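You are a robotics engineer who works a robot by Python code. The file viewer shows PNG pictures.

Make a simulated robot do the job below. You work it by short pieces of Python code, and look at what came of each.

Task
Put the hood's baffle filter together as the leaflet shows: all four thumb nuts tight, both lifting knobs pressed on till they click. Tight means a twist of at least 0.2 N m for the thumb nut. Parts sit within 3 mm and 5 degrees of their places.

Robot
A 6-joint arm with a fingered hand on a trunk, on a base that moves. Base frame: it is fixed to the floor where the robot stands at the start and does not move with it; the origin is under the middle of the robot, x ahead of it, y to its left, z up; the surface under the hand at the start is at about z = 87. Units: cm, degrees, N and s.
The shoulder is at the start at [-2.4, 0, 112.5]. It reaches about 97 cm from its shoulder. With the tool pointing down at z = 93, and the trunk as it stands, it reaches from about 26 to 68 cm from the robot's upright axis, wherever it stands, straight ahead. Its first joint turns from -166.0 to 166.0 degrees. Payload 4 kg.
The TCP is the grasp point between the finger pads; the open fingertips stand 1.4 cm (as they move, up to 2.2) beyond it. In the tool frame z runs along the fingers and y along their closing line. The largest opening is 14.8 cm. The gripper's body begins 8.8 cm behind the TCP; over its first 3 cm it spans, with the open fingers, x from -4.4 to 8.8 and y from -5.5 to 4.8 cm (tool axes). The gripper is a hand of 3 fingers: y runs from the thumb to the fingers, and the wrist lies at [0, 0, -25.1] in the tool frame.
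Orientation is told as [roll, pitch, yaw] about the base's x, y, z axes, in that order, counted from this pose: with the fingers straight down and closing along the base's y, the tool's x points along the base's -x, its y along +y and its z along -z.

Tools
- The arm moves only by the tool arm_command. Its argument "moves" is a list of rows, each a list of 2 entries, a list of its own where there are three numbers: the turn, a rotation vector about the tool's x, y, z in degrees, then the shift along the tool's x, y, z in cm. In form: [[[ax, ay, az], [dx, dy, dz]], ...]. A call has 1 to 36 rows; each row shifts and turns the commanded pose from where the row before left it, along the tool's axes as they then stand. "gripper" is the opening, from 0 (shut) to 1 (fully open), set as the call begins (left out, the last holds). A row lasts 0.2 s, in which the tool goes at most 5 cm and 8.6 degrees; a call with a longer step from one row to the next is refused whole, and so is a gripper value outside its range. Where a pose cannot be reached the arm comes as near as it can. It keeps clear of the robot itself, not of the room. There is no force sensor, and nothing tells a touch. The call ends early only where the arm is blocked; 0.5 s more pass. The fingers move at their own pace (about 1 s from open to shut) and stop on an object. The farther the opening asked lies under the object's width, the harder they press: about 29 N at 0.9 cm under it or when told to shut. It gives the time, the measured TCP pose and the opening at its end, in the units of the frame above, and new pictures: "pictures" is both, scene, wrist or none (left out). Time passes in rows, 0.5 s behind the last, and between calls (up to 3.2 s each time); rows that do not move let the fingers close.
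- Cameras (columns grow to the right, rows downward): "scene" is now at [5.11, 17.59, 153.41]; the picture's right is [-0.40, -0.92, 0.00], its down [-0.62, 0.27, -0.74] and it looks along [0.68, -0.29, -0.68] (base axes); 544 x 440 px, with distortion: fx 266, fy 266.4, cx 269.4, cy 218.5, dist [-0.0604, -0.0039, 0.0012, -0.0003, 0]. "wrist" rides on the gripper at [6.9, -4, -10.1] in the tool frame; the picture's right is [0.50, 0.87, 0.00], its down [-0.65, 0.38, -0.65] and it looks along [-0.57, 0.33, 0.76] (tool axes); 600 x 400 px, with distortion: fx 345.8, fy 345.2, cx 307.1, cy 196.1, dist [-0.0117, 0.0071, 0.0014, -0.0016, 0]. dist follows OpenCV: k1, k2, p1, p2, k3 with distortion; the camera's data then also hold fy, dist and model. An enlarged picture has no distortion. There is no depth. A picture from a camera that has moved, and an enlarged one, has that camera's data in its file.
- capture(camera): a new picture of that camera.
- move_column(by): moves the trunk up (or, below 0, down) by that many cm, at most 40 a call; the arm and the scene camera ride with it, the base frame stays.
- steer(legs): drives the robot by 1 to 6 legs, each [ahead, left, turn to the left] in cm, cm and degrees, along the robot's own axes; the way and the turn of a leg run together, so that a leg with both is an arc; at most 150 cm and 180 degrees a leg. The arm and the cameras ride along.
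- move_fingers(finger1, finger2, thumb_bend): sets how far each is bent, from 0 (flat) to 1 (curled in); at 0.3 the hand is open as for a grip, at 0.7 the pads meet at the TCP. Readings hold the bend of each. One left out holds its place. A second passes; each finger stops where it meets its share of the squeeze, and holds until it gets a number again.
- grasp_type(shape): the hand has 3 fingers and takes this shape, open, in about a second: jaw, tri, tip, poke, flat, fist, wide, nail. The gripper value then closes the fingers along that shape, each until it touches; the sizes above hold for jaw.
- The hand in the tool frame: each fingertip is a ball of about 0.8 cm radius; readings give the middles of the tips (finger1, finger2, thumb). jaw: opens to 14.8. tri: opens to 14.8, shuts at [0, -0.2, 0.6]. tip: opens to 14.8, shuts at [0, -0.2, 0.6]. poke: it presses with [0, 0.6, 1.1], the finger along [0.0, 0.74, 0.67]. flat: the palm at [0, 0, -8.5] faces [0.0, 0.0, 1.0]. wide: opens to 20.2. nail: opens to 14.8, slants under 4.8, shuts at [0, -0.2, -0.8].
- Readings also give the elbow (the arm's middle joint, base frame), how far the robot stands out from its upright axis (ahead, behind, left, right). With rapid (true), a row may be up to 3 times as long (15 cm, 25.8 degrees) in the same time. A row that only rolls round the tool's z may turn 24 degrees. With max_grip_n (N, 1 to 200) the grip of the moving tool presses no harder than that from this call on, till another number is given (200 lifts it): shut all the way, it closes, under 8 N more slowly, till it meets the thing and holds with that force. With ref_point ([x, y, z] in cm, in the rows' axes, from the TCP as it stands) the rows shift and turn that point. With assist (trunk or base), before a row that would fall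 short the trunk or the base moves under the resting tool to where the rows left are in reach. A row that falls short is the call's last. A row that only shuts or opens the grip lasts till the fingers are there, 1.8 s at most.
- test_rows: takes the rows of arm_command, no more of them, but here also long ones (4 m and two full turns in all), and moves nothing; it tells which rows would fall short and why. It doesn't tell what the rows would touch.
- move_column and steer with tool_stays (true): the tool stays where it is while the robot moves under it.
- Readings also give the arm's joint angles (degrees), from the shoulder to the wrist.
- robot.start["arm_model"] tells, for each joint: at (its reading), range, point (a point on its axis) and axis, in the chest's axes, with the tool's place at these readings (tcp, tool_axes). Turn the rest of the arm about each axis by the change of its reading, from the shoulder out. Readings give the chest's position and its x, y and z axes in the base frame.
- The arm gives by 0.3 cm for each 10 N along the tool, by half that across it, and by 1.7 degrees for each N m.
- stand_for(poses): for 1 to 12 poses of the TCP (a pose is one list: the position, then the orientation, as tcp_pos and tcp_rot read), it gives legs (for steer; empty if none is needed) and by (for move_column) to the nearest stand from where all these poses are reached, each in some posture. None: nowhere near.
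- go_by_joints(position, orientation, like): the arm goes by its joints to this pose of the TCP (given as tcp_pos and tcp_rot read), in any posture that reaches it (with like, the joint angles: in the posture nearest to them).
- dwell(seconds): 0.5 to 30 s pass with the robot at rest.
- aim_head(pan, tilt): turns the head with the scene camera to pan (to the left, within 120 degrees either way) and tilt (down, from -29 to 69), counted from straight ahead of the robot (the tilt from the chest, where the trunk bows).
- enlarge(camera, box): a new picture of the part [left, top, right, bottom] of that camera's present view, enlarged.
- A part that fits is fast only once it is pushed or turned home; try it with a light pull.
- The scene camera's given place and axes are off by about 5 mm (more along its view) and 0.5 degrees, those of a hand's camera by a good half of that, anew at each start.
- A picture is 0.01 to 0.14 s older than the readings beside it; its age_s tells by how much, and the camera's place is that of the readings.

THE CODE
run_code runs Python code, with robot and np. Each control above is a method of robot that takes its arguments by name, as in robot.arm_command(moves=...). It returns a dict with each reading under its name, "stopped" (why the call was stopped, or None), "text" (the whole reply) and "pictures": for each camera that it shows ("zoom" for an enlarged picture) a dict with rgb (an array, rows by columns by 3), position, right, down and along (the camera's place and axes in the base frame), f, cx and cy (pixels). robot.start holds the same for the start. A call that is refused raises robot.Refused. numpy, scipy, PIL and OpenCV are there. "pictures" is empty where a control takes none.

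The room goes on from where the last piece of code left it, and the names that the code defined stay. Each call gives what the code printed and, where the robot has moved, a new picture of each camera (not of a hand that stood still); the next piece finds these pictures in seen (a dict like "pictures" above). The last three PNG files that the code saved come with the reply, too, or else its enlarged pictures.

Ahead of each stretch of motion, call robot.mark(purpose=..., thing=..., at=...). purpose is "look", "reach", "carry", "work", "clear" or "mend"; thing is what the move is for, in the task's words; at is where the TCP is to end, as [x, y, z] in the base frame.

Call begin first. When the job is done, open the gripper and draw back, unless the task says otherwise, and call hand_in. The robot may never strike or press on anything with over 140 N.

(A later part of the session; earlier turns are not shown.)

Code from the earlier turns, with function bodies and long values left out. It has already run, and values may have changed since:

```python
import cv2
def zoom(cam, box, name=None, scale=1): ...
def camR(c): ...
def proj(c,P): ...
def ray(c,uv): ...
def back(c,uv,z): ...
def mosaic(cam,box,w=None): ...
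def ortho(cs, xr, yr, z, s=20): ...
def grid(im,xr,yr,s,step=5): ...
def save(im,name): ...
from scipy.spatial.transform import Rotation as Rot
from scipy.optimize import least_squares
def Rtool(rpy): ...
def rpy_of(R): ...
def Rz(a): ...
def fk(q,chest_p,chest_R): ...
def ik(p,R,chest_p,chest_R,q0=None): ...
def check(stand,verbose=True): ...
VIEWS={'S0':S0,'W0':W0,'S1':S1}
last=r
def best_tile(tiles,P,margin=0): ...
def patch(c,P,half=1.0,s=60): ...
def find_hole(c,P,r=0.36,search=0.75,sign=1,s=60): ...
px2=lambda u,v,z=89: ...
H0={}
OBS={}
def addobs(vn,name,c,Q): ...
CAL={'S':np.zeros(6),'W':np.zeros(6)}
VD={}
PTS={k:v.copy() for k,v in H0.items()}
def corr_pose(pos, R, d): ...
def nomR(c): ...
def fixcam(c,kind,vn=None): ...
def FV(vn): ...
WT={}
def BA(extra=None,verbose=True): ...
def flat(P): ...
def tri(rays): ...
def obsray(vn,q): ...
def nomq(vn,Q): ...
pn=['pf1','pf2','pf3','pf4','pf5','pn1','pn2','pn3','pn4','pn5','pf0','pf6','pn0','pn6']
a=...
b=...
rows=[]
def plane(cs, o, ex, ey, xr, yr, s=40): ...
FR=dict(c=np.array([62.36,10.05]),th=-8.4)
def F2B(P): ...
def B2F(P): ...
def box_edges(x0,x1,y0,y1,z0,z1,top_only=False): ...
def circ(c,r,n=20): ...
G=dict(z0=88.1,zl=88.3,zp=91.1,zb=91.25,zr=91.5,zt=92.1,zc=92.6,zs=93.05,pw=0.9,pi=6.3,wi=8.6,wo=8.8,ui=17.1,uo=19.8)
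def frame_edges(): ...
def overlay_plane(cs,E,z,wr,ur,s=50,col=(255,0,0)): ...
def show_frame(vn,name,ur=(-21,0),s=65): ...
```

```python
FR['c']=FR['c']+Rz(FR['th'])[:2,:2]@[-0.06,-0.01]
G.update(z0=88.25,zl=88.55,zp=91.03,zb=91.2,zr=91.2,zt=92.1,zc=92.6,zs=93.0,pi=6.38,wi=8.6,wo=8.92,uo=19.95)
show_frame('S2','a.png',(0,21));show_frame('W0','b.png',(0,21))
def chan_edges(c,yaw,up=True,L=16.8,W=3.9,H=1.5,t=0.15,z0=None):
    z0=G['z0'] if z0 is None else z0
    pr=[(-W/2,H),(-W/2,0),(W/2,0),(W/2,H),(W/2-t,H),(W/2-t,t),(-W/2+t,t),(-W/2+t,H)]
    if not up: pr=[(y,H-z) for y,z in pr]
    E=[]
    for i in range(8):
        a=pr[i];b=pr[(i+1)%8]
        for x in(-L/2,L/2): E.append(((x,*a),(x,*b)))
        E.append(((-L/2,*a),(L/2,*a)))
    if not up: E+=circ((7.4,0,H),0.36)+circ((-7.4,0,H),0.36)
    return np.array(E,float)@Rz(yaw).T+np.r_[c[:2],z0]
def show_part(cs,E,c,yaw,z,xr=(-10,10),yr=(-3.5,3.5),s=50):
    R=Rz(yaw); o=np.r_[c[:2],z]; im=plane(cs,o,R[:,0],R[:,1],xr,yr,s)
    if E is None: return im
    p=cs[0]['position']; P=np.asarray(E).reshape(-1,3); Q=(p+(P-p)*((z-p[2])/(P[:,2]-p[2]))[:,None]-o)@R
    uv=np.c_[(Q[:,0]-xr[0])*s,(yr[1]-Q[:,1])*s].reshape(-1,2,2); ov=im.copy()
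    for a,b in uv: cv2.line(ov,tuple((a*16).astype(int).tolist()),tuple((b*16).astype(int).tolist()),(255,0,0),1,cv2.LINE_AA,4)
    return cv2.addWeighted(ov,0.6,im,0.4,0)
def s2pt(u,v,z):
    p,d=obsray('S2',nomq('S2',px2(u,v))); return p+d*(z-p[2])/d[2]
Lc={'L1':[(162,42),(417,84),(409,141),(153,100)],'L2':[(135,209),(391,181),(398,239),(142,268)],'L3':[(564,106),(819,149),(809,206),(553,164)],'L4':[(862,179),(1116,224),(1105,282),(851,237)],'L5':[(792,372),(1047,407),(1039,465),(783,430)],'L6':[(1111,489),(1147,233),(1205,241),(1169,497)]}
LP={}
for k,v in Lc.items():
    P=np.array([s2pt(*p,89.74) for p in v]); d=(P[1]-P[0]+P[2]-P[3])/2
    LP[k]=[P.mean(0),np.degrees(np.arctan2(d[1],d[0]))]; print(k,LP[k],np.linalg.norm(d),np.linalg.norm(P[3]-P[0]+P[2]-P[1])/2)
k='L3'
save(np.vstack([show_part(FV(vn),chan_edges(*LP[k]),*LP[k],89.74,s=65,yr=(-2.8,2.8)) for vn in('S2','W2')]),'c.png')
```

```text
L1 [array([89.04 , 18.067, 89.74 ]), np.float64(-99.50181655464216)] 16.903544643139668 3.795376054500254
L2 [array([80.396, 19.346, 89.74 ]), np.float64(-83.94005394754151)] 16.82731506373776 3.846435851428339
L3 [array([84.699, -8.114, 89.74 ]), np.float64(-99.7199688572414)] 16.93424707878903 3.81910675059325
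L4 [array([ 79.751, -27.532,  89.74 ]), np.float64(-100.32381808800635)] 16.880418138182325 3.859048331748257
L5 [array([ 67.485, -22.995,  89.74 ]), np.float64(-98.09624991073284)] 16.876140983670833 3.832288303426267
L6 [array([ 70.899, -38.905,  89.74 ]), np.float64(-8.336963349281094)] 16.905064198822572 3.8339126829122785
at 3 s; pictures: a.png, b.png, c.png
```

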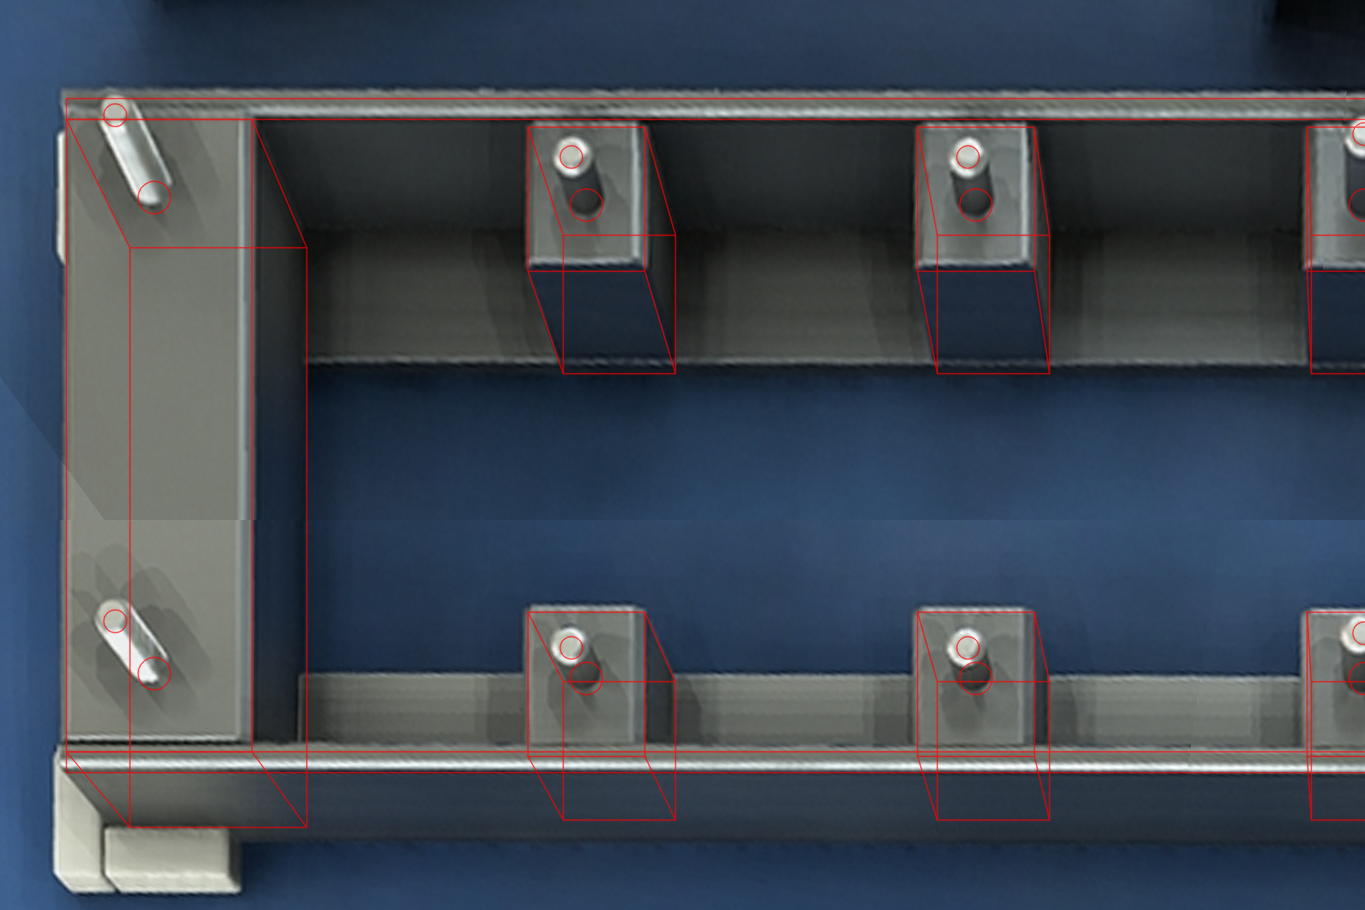

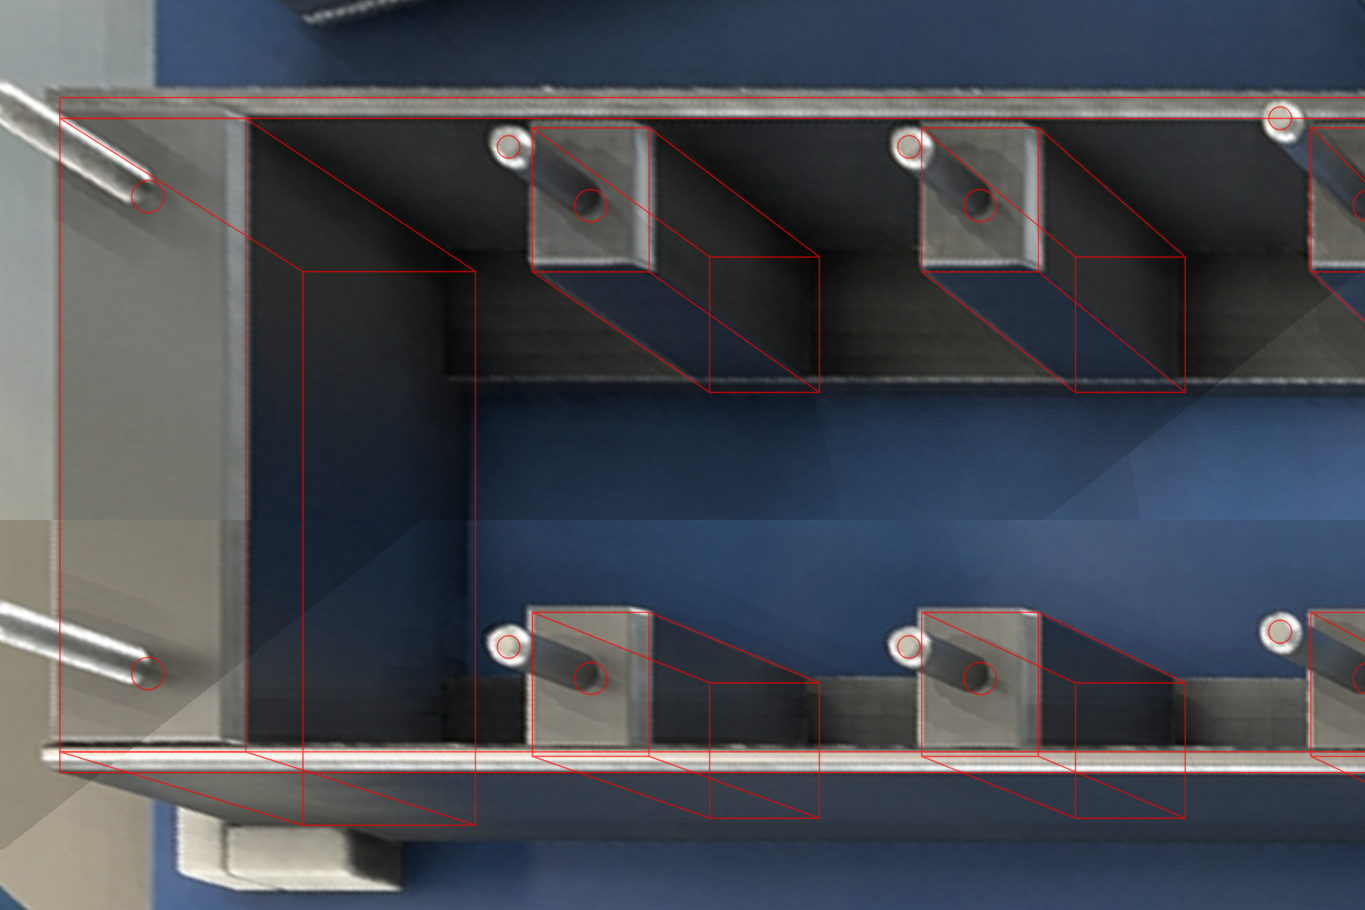

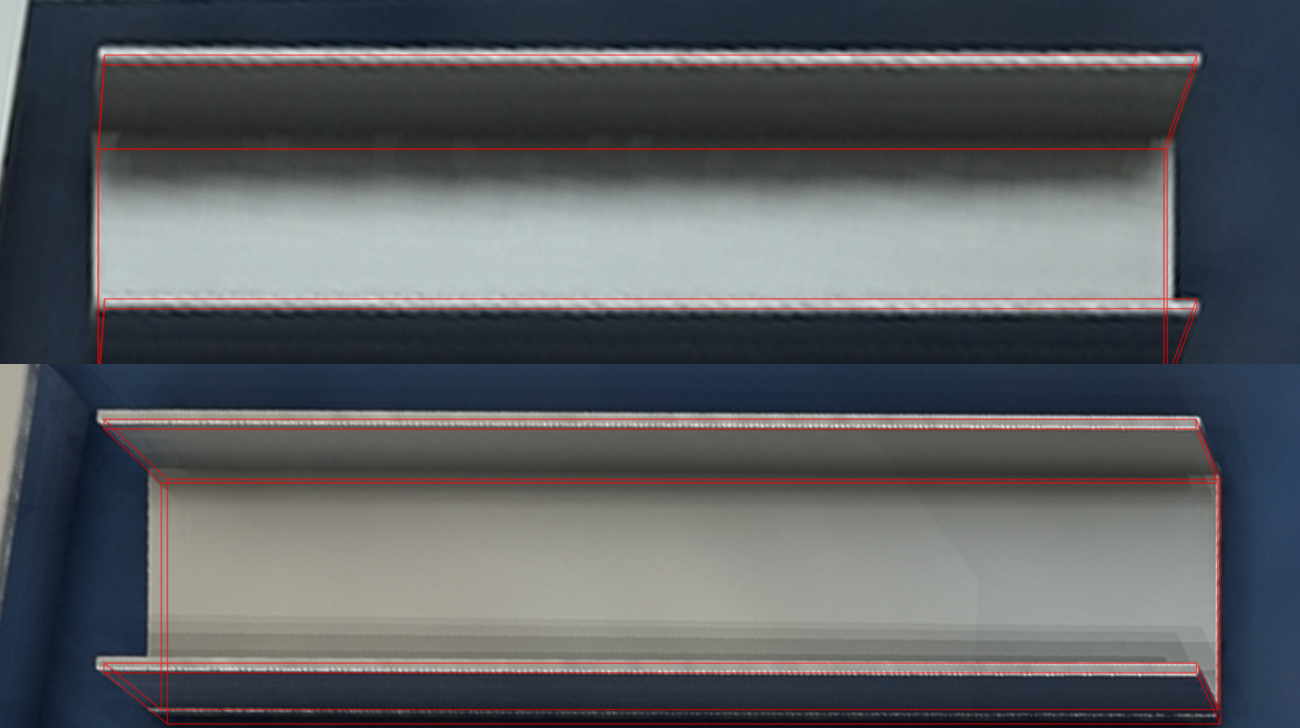

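```python
PINS=['pf%d'%i for i in range(1,6)]+['pn%d'%i for i in range(1,6)]
def pin_local(n): return np.array([7.4 if n[1]=='f' else -7.4,{0:18.6,1:12,2:6,3:0,4:-6,5:-12,6:-18.6}[int(n[2])]])
for n in PINS: PTS[n]=F2B(np.r_[pin_local(n),92.5 if n[2]=='3' else 92.0])
for n in('pf0','pf6','pn0','pn6'): PTS.pop(n,None)
def detect(vn,names,search=0.3,show=True,sz=70):
    T=FV(vn); row=[]
    for n in names:
        P=PTS[n]; c=best_tile(T,P,12); vis=np.zeros((sz,sz,3),np.uint8)
        if c is not None:
            pin=n[0]=='p'; r0=0.29 if pin else 0.33 if n[0]=='N' else 0.37
            Q,R,s_,e,v=find_hole(c,P,r=r0,search=search,sign=-1 if pin else 1)
            ok=s_>20 and e<0.03 and abs(R-r0)<0.06
            vis=cv2.resize(v,(sz,sz),interpolation=cv2.INTER_AREA)
            if ok: addobs(vn,n,c,Q); WT[(vn,n)]=0.03 if n[0] in'Up' else 0.015
            else: cv2.line(vis,(0,0),(15,15),(255,0,0),2); OBS.pop((vn,n),None)
            cv2.putText(vis,n,(2,sz-3),0,0.35,(0,255,0),1)
        row.append(vis)
    return np.hstack(row)
save(np.vstack([detect(vn,PINS,sz=100) for vn in VIEWS]),'a.png')
def rigid2(A,B):
    a=A-A.mean(0);b=B-B.mean(0); th=np.arctan2((a[:,0]*b[:,1]-a[:,1]*b[:,0]).sum(),(a*b).sum())
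    R=np.array([[np.cos(th),-np.sin(th)],[np.sin(th),np.cos(th)]]); t=B.mean(0)-R@A.mean(0); return np.degrees(th),t,A@R.T+t-B
def extra(P):
    out=flat(P); ns=[n for n in PINS if n in P]
    th,t,e=rigid2(np.array([pin_local(n) for n in ns]),np.array([P[n][:2] for n in ns])); out+=list(e.ravel()/0.02)
    z=np.array([P[n][2] for n in ns if n[2]!='3']); out+=list((z-z.mean())/0.02)
    return out
def updFR():
    th,t,e=rigid2(np.array([pin_local(n) for n in PINS]),np.array([PTS[n][:2] for n in PINS])); FR.update(c=t,th=th); print(FR,'res',np.abs(e).max().round(3),'z',np.array([PTS[n][2] for n in PINS]),'Utop',PTS['U2a'][2].round(3))
s=BA(extra);updFR()
```

```text
rms 0.3 n 125
S [ 0.23 -0.16  0.64 -0.01  0.24  0.24] [0.23 0.18 0.22 0.08 0.09 0.1 ]
W [ 0.04  0.13 -0.14  0.19  0.25  0.05] [0.2  0.2  0.23 0.09 0.1  0.1 ]
pt sd [0.213 0.232 0.211]
outliers []
{'c': array([62.315, 10.077]), 'th': np.float64(-8.52106548704761)} res 0.047 z [92.012 92.014 92.513 92.013 92.014 92.012 92.    92.496 92.009 92.   ] Utop 89.71
at 3 s; pictures: a.png
```

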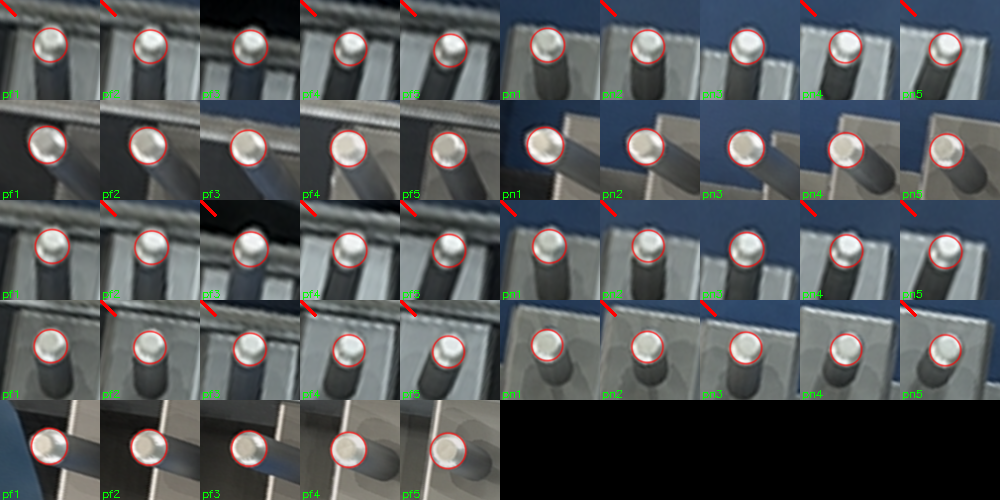

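```python
import inspect
def detect(vn,names,search=0.3,sz=70):
    T=FV(vn); row=[]
    for n in names:
        P=PTS[n]; c=best_tile(T,P,12); vis=np.zeros((sz,sz,3),np.uint8)
        if c is not None:
            pin=n[0]=='p'; r0=0.29 if pin else 0.33 if n[0]=='N' else 0.37
            Q,R,s_,e,v=find_hole(c,P,r=r0,search=search,sign=-1 if pin else 1)
            ok=s_>20 and e<(0.05 if pin else 0.03) and abs(R-r0)<0.06
            vis=cv2.resize(v,(sz,sz),interpolation=cv2.INTER_AREA)
            if ok: addobs(vn,n,c,Q); WT[(vn,n)]=0.03 if n[0] in'Up' else 0.015
            else: cv2.line(vis,(0,0),(15,15),(255,0,0),2); OBS.pop((vn,n),None)
            cv2.putText(vis,n,(2,sz-3),0,0.35,(0,255,0),1)
        row.append(vis)
    return np.hstack(row)
for vn in VIEWS: detect(vn,PINS)
s=BA(extra);updFR()
CMD=np.array([65.27,-18.6,119.37,-0.05,0,0.05])   # tracked commanded pose x,y,z,roll,pitch,yaw
LOG=[]
def plan(wps,rad=4.0,vmax=4.5,v0=0.8,v1=0.6,acc=1.2,wmax=8.0,start=None):
    W=[np.array(CMD if start is None else start,float)]
    for w in wps:
        w=np.array(w,float); W.append(np.r_[w[:3],0,0,w[3]] if len(w)==4 else w)
    rads=list(rad) if np.ndim(rad) else [rad]*len(W)
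    L=lambda d:max(np.linalg.norm(d[:3]),np.linalg.norm(d[3:])*0.5,1e-9)
    D=[W[0]]; t=np.linspace(0,1,60)[1:,None]
    for i in range(1,len(W)):
        if i==len(W)-1: D+=list(D[-1]+(W[i]-D[-1])*t); break
        la,lb=L(W[i]-W[i-1]),L(W[i+1]-W[i]); r=rads[i-1]
        a=W[i]+(W[i-1]-W[i])*min(r/la,0.5 if i>1 else 0.7); b=W[i]+(W[i+1]-W[i])*min(r/lb,0.5 if i<len(W)-2 else 0.7)
        D+=list(D[-1]+(a-D[-1])*t); D+=list((1-t)**2*a+2*t*(1-t)*W[i]+t**2*b)
    D=np.array(D); d=np.diff(D,axis=0); ds=np.linalg.norm(d[:,:3],axis=1); da=np.linalg.norm(d[:,3:],axis=1)
    m=np.maximum(ds,da*vmax/wmax); sm=np.cumsum(m)-m/2; tot=m.sum()
    v=np.minimum(vmax,np.minimum(np.sqrt(v0**2+2*acc*sm),np.sqrt(v1**2+2*acc*np.maximum(tot-sm,0))))
    T=np.r_[0,np.cumsum(m/v+1e-9)]; n=max(1,int(np.ceil(T[-1]-0.05))); tt=np.linspace(0,T[-1],n+1)
    return np.array([np.interp(tt,T,D[:,k]) for k in range(6)]).T
def torows(P):
    rows=[]
    for a,b in zip(P[:-1],P[1:]):
        Ra,Rb=Rtool(a[3:]),Rtool(b[3:])
        rows.append([[float(x) for x in Rot.from_matrix(Ra.T@Rb).as_rotvec(degrees=True)],[float(x) for x in Ra.T@(b[:3]-a[:3])]])
    return rows
def report(r):
    e=np.r_[np.array(r['tcp_pos'])-CMD[:3],(np.array(r['tcp_rot'])-CMD[3:]+180)%360-180]
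    LOG.append((CMD.copy(),{k:v for k,v in r.items() if k!='pictures'}))
    print('t',r['t'],'cmd',CMD.round(2),'err',e.round(2),'grip',r['grip_width'],'bend',r['bend'],'tips',r['fingertips'],'q',r['joint angles'],'STOPPED: %s'%r['stopped'] if r['stopped'] else '')
    return e
def run(P,pre=0,post=0,**kw):
    global CMD,last
    Z=[[0,0,0],[0,0,0]]; rows=[Z]*pre+torows(P)+[Z]*post
    assert len(rows)<=36,len(rows)
    r=robot.arm_command(moves=rows,**kw); CMD=np.array(P[-1],float); last=r; report(r)
    if r['stopped']: print(r['text']); raise RuntimeError('stopped')
    return r
def go(wps,gripper=None,max_grip_n=None,pre=0,post=0,**kw):
    k={}
    if gripper is not None:k['gripper']=gripper
    if max_grip_n is not None:k['max_grip_n']=max_grip_n
    return run(plan(wps,**kw),pre,post,**k)
def grip(g,n=1,**kw): return run(np.array([CMD]),pre=n,gripper=g,**kw)
P=plan([[78.5,19,96,-84]]); print(len(P)); print(robot.test_rows(moves=torows(P))['text'])
print((Rtool([0,0,-84])@np.array(robot.start['fingertips']).T).T+[78.5,19,96])
```

```text
rms 0.31 n 145
S [ 0.25 -0.15  0.61 -0.01  0.23  0.23] [0.23 0.18 0.22 0.07 0.09 0.09]
W [ 0.06  0.13 -0.16  0.2   0.24  0.03] [0.2  0.2  0.23 0.08 0.1  0.1 ]
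pt sd [0.208 0.229 0.208]
outliers []
{'c': array([62.302, 10.091]), 'th': np.float64(-8.577693344225223)} res 0.004 z [92.001 92.001 92.501 91.998 92.    91.998 91.997 92.488 91.996 91.992] Utop 89.706
15
every row is in reach
fingertips at the last pose, as now bent (base frame): [[81.7, 26.5, 95.4], [83.2, 12.4, 95.4], [70.3, 18.2, 95.4]]
[[81.823 26.509 95.35 ]
 [83.301 12.446 95.43 ]
 [70.297 18.118 95.33 ]]
at 3 s; pictures: scene, wrist
```

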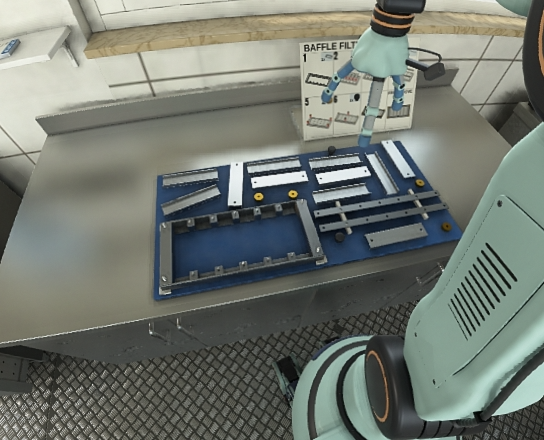

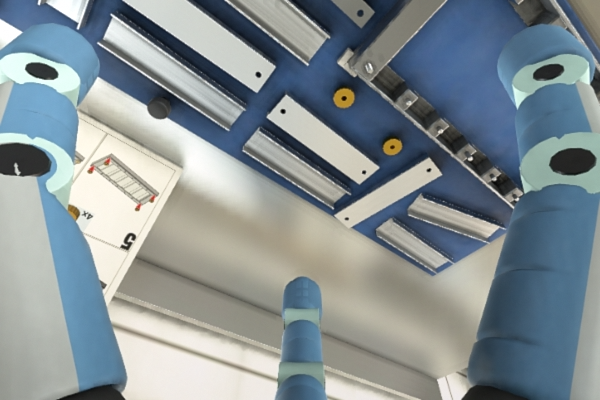

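```python
robot.mark(purpose='reach',thing='first lower baffle',at=[78.9,19.2,90.3])
r=go([[77,15,101,-84],[78.86,19.19,94.5,-84]],gripper=0.15,rad=5)
def snap(name,cam='wrist',box=None,w=200):
    VIEWS[name]=mosaic(cam,box or [0,0,600,400],w); return VIEWS[name]
snap('W3',w=150)
print(VIEWS['W3'][0]['position'], Rtool(r['tcp_rot']).T@(VIEWS['W3'][0]['position']-r['tcp_pos']))
save(detect('W3',['U1a','U1b','U2a','U2b','N1','N2']+PINS[:5],search=0.6,sz=110),'a.png')
p=proj(r['pictures']['scene'],CMD[:3])[0]; zoom('scene',[p[0]-45,p[1]-50,p[0]+45,p[1]+23],'b.png',2)
```

```text
t 6.8 cmd [ 78.86  19.19  94.5    0.     0.   -84.  ] err [-0.01  0.24 -0.01 -0.1   0.2   0.1 ] grip 2.25 bend [0.64, 0.64, 0.64] tips [[1.55, 0.81, 0.68], [-1.59, 0.83, 0.59], [0.0, -1.9, 0.56]] q [-22.9, 40.0, 0.0, 75.9, -3.3, 57.1, 18.5] 
[ 74.04  25.94 104.7 ] [  7.02   -4.109 -10.178]
Traceback (most recent call last):
  File "code19", line 9, in <module>
    p=proj(r['pictures']['scene'],CMD[:3])[0]; zoom('scene',[p[0]-45,p[1]-50,p[0]+45,p[1]+23],'b.png',2)
           ~~~~~~~~~~~~~^^^^^^^^^
KeyError: 'scene'
at 7 s; pictures: scene, wrist, a.png
```

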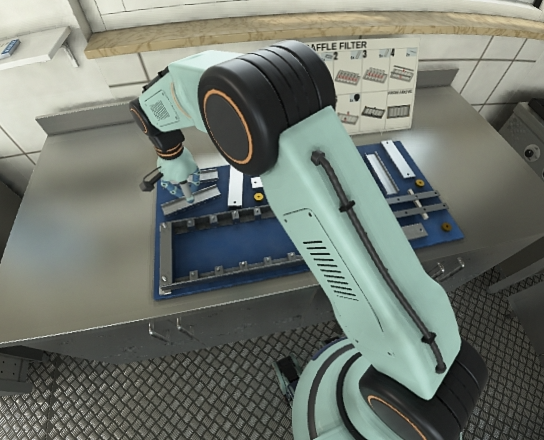

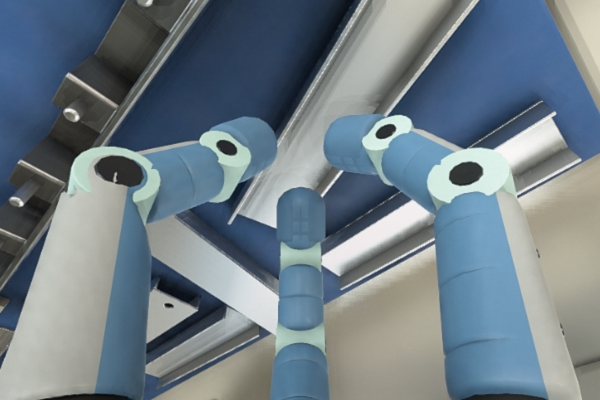

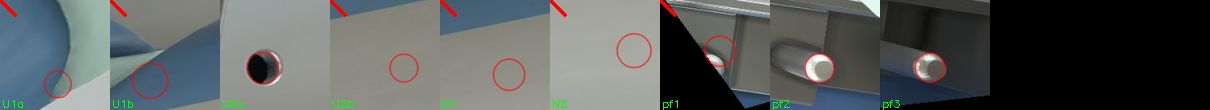

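```python
zoom('scene',[335,40,420,135],'a.png',2)
SC=seen['scene']
p=proj(SC,CMD[:3])[0]; zoom('scene',[p[0]-45,p[1]-50,p[0]+45,p[1]+23],'b.png',2)
CAMOFF=np.array([6.928,-4.0,-10.1])
def tool_of_view(vn):
    # tool pose implied by the nominal camera pose of a wrist view
    c=VIEWS[vn][0]; Rc=nomR(c); Rt=Rc.T@RCT; return c['position']-Rt@CAMOFF,Rt
al=np.array([-0.567,0.3274,0.7559]); al/=np.linalg.norm(al); rt=np.array([0.5,0.8660254,0]); RCT=np.array([rt,np.cross(al,rt),al])
for vn in('W0','W2','W3'):
    p,R=tool_of_view(vn); print(p,rpy_of(R))
p,R=tool_of_view('W3'); T=FV('W3')
def gridded(im,xr,yr,s,step=1):
    im=im.copy()
    for x in np.arange(np.ceil(xr[0]),xr[1],step):
        for y in np.arange(np.ceil(yr[0]),yr[1],step): cv2.drawMarker(im,(int(round((x-xr[0])*s)),int(round((yr[1]-y)*s))),(255,0,0),cv2.MARKER_CROSS,5,1)
        cv2.putText(im,'%g'%x,(int((x-xr[0])*s)-5,12),0,0.4,(255,0,0),1)
    for y in np.arange(np.ceil(yr[0]),yr[1],step): cv2.putText(im,'%g'%y,(2,int((yr[1]-y)*s)+4),0,0.4,(255,0,0),1)
    return im
xr=(-1,8);yr=(-3,7);s=70
a=gridded(plane(T,p,-R[:,1],-R[:,2],xr,yr,s),xr,yr,s); cv2.circle(a,(int((1.85+1)*s),int((7+0.6)*s)),int(.8*s),(0,255,0),1)
b=gridded(plane(T,p,R@[0.866,0.5,0],-R[:,2],xr,yr,s),xr,yr,s); cv2.circle(b,(int((1.85+1)*s),int((7+0.6)*s)),int(.8*s),(0,255,0),1)
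save(np.hstack([a,b]),'c.png')
```

```text
[ 40.331 -14.498 119.403] [ 0.03  -0.007 -0.026]
[ 65.258 -18.408 119.341] [-0.01  -0.012  0.027]
[78.71  19.538 94.54 ] [ -0.249   0.352 -83.845]
at 7 s; pictures: a.png, b.png, c.png
```

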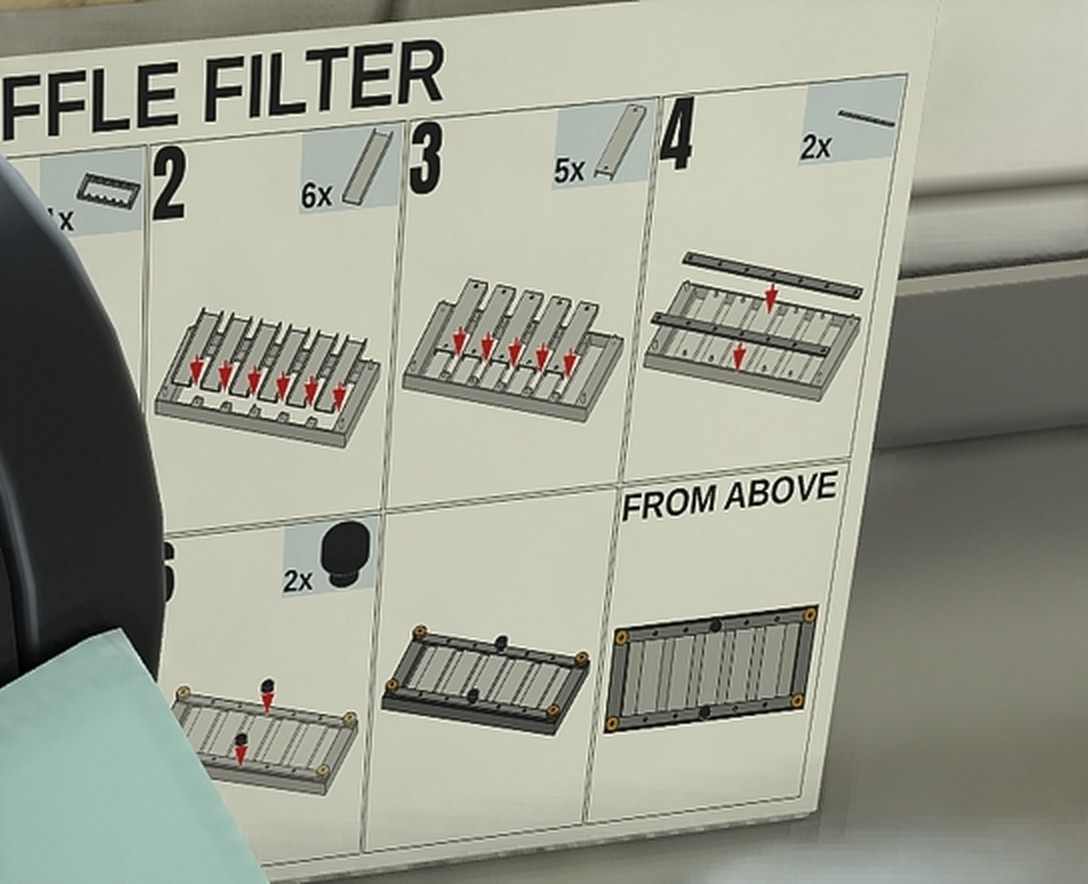

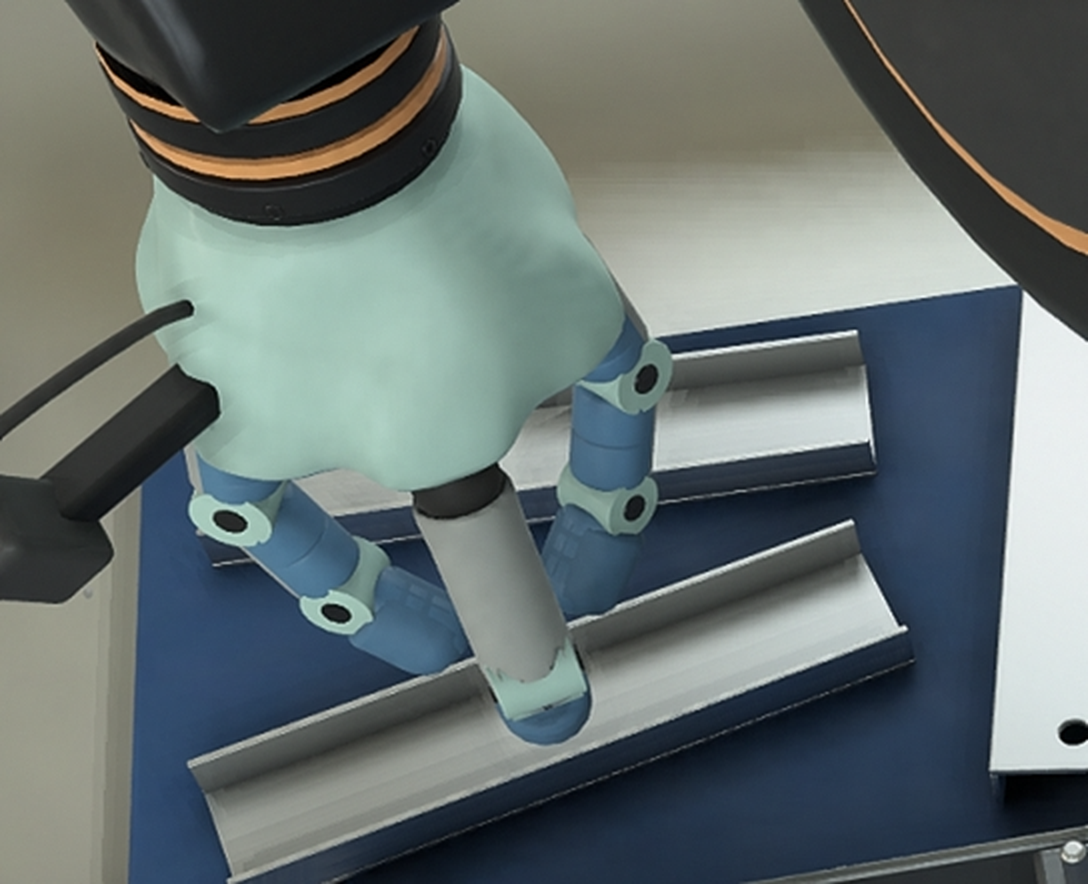

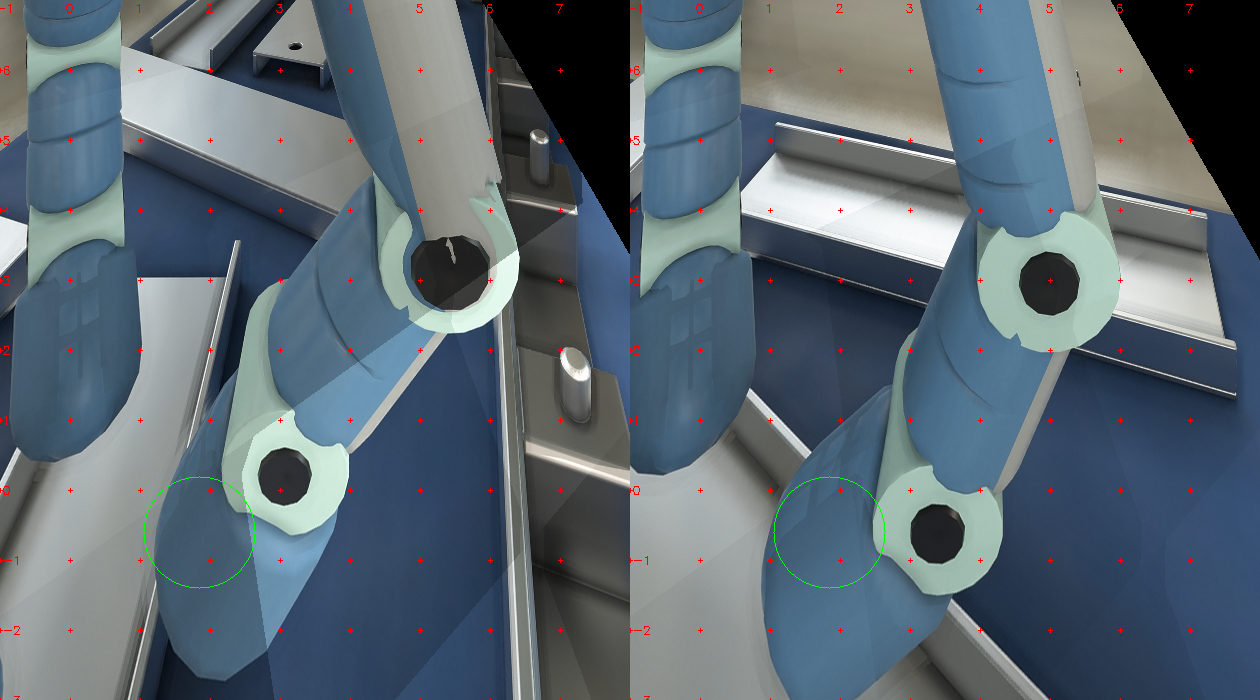

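```python
OBS.pop(('W3','U2a'),None)
s=BA(extra);updFR()
for v in VD: print(v,VD[v].round(2))
G.update(z0=88.33,zl=88.63)
def chan_edges(c,yaw,up=True,L=17.0,W=4.0,H=1.4,t=0.2,z0=None):
    z0=G['z0'] if z0 is None else z0
    pr=[(-W/2,H),(-W/2,0),(W/2,0),(W/2,H),(W/2-t,H),(W/2-t,t),(-W/2+t,t),(-W/2+t,H)]
    if not up: pr=[(y,H-z) for y,z in pr]
    E=[]
    for i in range(8):
        a=pr[i];b=pr[(i+1)%8]
        for x in(-L/2,L/2): E.append(((x,*a),(x,*b)))
        E.append(((-L/2,*a),(L/2,*a)))
    if not up: E+=circ((7.4,0,H),0.36)+circ((-7.4,0,H),0.36)
    return np.array(E,float)@Rz(yaw).T+np.r_[c[:2],z0]
def updL():
    zt=PTS['U2a'][2]; G['z0']=zt-1.4
    for k,v in Lc.items():
        P=np.array([s2pt(*p,zt) for p in v]); d=(P[1]-P[0]+P[2]-P[3])/2
        LP[k]=[P.mean(0),np.degrees(np.arctan2(d[1],d[0]))]
updL();k='L2';print(LP[k])
save(np.vstack([show_part(FV(vn),chan_edges(*LP[k]),*LP[k],LP[k][0][2],s=65,yr=(-3.4,2.8)) for vn in('S2','W2','W3')]),'a.png')
```

```text
rms 0.31 n 147
S [ 0.14 -0.07  0.52 -0.02  0.21  0.2 ] [0.15 0.14 0.17 0.07 0.08 0.09]
W [ 0.23  0.17 -0.14  0.2   0.27  0.01] [0.09 0.14 0.17 0.08 0.09 0.09]
pt sd [0.086 0.081 0.202]
outliers []
{'c': array([62.231, 10.276]), 'th': np.float64(-8.545535554775261)} res 0.004 z [92.023 92.023 92.52  92.019 92.021 92.021 92.019 92.511 92.018 92.014] Utop 89.724
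S0 [ 0.   -0.   -0.03  0.02 -0.    0.01]
S1 [ 0.01  0.01  0.01 -0.   -0.   -0.  ]
S2 [-0.01 -0.01  0.02 -0.01  0.01 -0.  ]
W0 [-0.   -0.    0.02  0.02 -0.01  0.01]
W2 [ 0.01  0.01 -0.03 -0.01  0.02 -0.01]
W3 [ 0.01  0.    0.01 -0.    0.    0.  ]
[array([80.32 , 19.568, 89.724]), np.float64(-83.89021082759437)]
at 7 s; pictures: a.png
```

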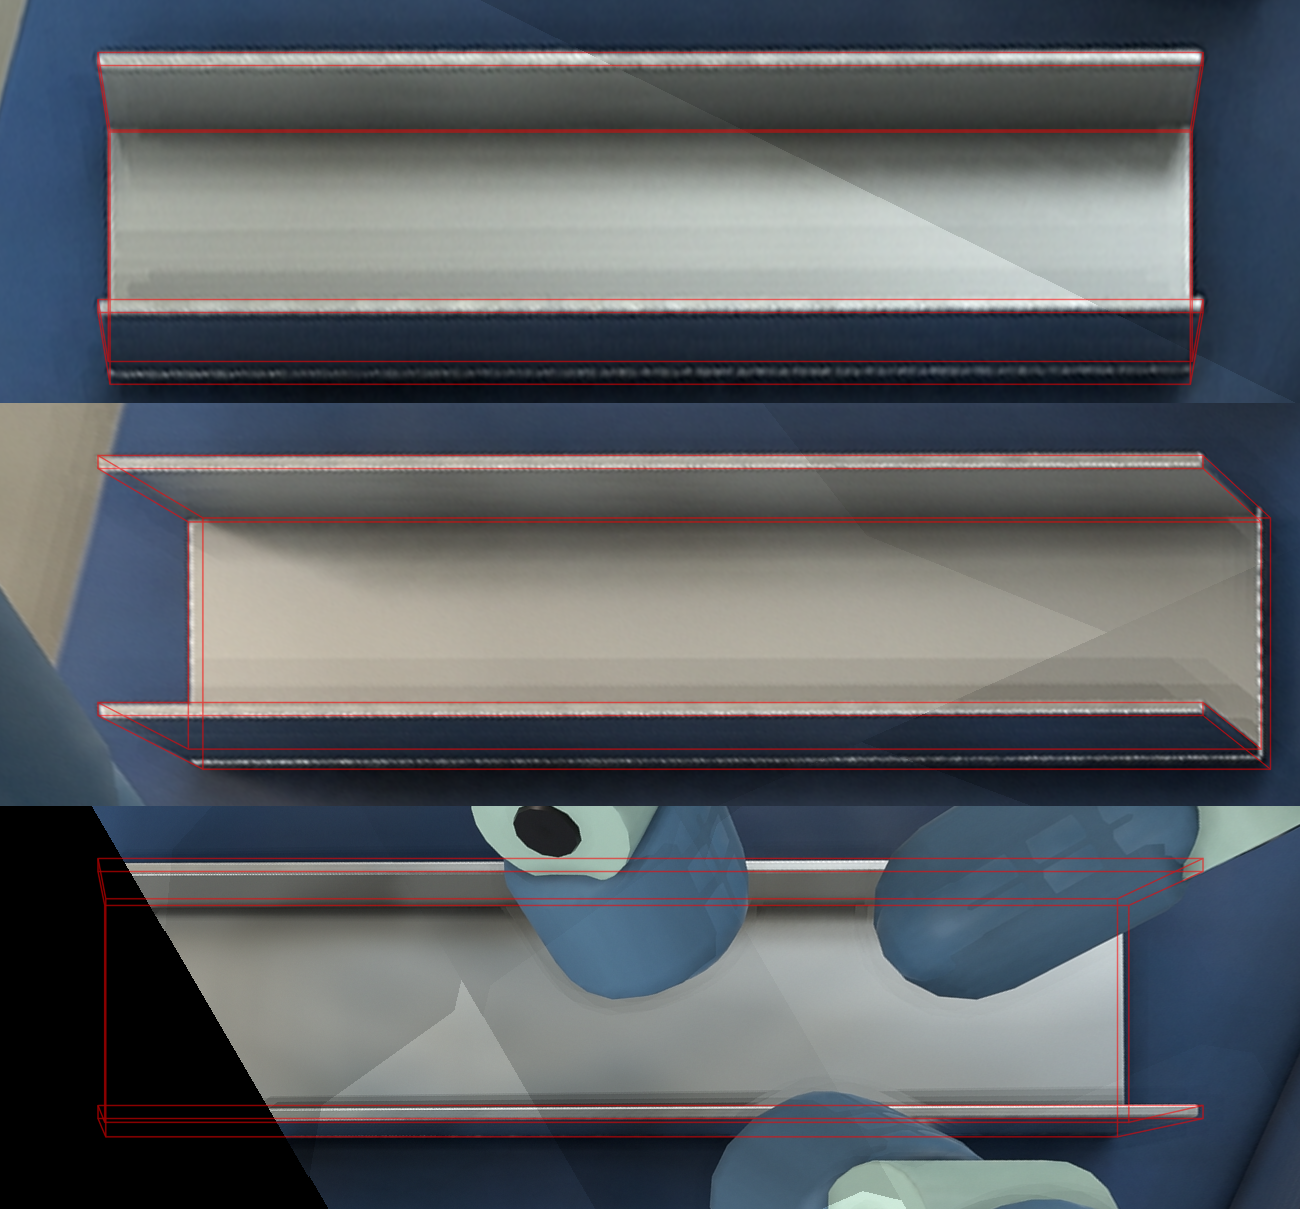

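```python
def tool_of_cam(c):
    Rt=nomR(c).T@RCT; return c['position']-Rt@CAMOFF,Rt
def now():
    c=robot.capture(camera='wrist')['pictures']['wrist']; p,R=tool_of_cam(c); a=rpy_of(R)
    a[2]=CMD[5]+(a[2]-CMD[5]+180)%360-180; return np.r_[p,a]
def full(w):
    w=np.array(w,float); return np.r_[w[:3],0,0,w[3]] if len(w)==4 else w
def goc(wps,off=None,**kw):
    # waypoints are true poses: the present tracking error is added to them
    off=CMD-now() if off is None else off
    r=go([full(w)+off for w in wps],**kw); n=now(); print('  true',n.round(2),'miss',(n-full(wps[-1])).round(2),'cmd-true',(CMD-n).round(2)); return r
c,yaw=LP['L2']; ey=Rz(yaw)[:,1]
g=c+ey*(-1.9+0.48); g[2]=G['z0']+0.2+0.85+0.6
print(g,now())
r=goc([[*g[:2],92.5,yaw],[*g,yaw]],vmax=1.5,v1=0.4,rad=1)
snap('W4',w=150)
save(show_part(FV('W4'),chan_edges(*LP['L2']),*LP['L2'],LP['L2'][0][2],s=65,yr=(-3.4,2.8)),'a.png')
zoom('wrist',[180,90,420,250],'b.png',2)
```

```text
[78.908 19.417 89.974] [ 78.71   19.538  94.54   -0.249   0.352 -83.845]
t 8.1 cmd [ 79.06  19.07  89.93   0.25  -0.35 -84.05] err [-0.01  0.01  0.09 -0.15 -0.05  0.15] grip 2.2 bend [0.64, 0.64, 0.64] tips [[1.55, 0.81, 0.68], [-1.59, 0.83, 0.59], [-0.04, -2.02, 0.61]] q [-22.5, 43.9, 0.0, 76.9, -4.3, 52.3, 18.9] 
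  true [ 78.92  19.03  89.97   0.1   -0.37 -83.83] miss [ 0.01 -0.39 -0.    0.1  -0.37  0.06] cmd-true [ 0.14  0.04 -0.04  0.15  0.02 -0.22]
at 8 s; pictures: scene, wrist, a.png, b.png
```

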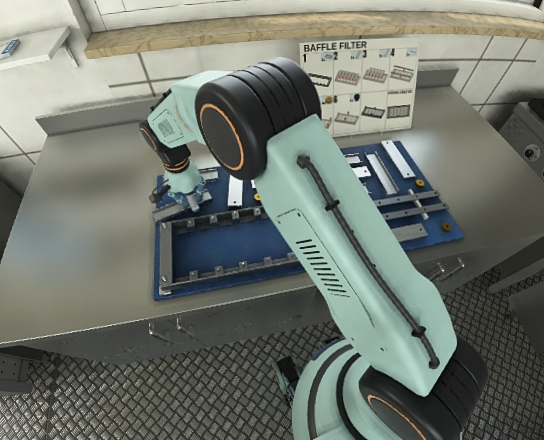

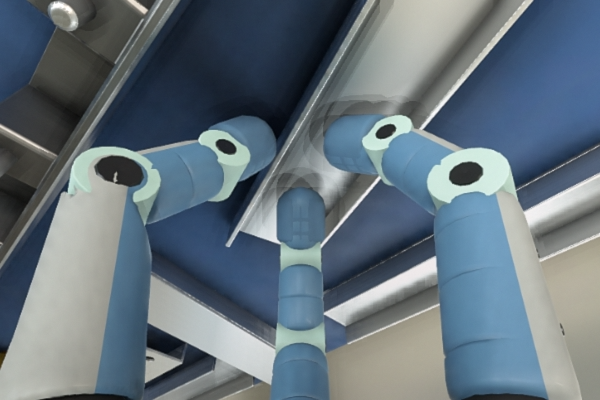

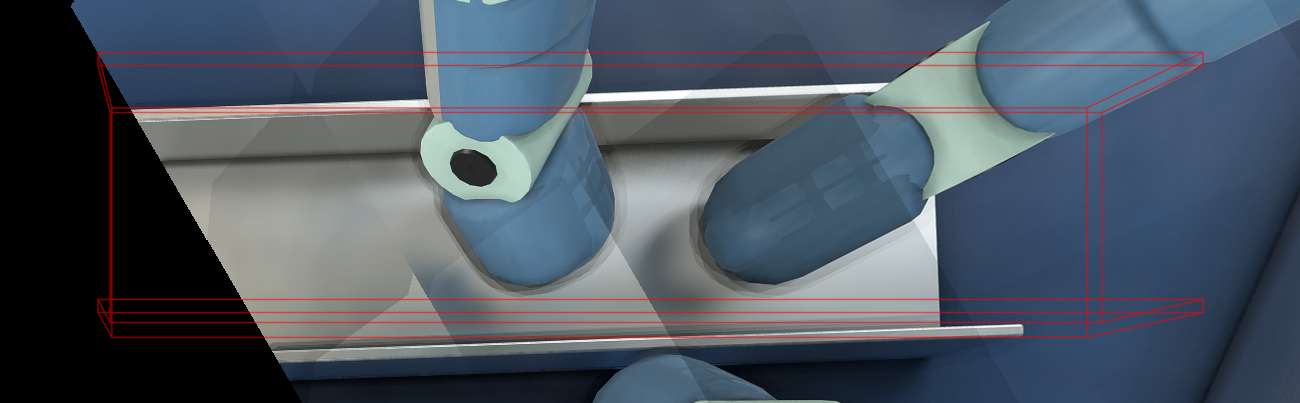

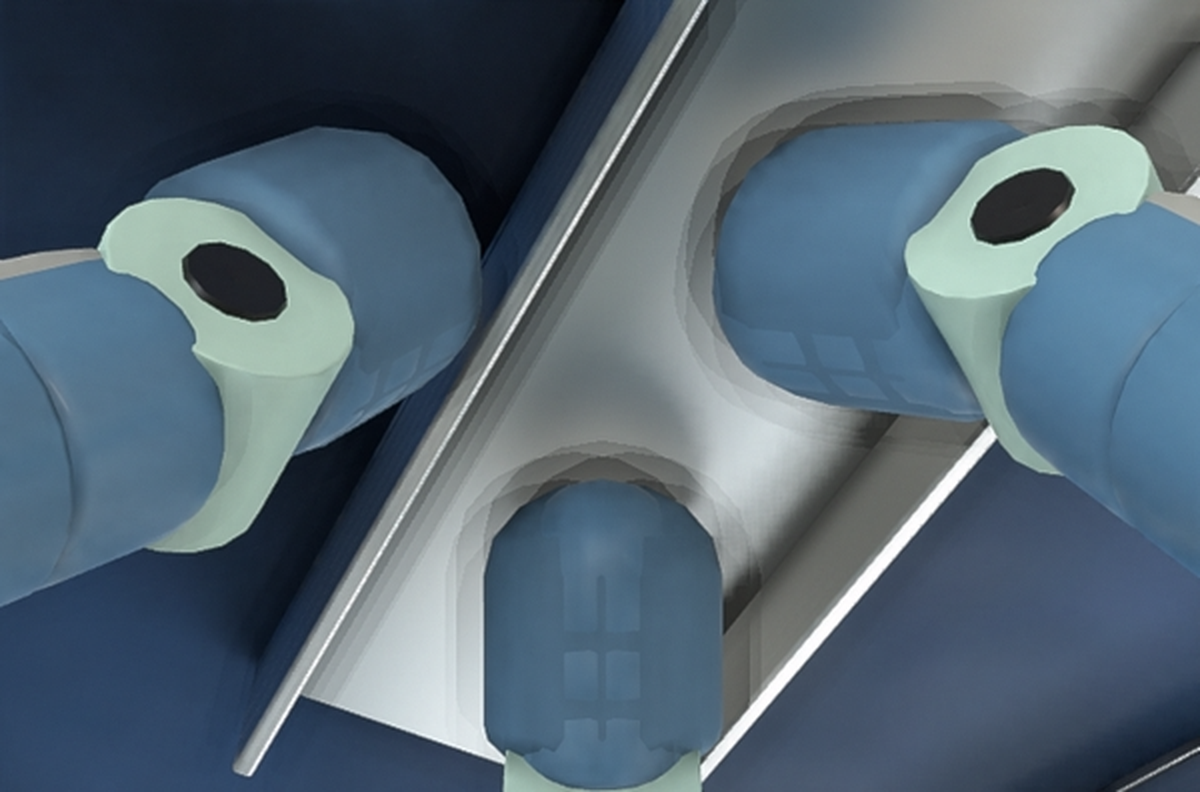

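```python
def scene_at(P,name=None,w=90):
    p=proj(SC,P)[0]; h=w*440/544; b=[p[0]-w/2,p[1]-h/2,p[0]+w/2,p[1]+h/2]
    return zoom('scene',b,name,2)
z=fixcam(scene_at([80,19.5,90],'b.png'),'S','S2')
save(show_part([z],chan_edges(*LP['L2']),*LP['L2'],LP['L2'][0][2],s=50,xr=(-13,11),yr=(-5.4,4.8)),'a.png')
print(z['position'],z['along'], FV('S2')[0]['position'])
```

```text
[ 29.122  14.289 150.988] [ 0.509 -0.189 -0.84 ] [ 29.162  14.299 150.987]
at 8 s; pictures: b.png, a.png
```

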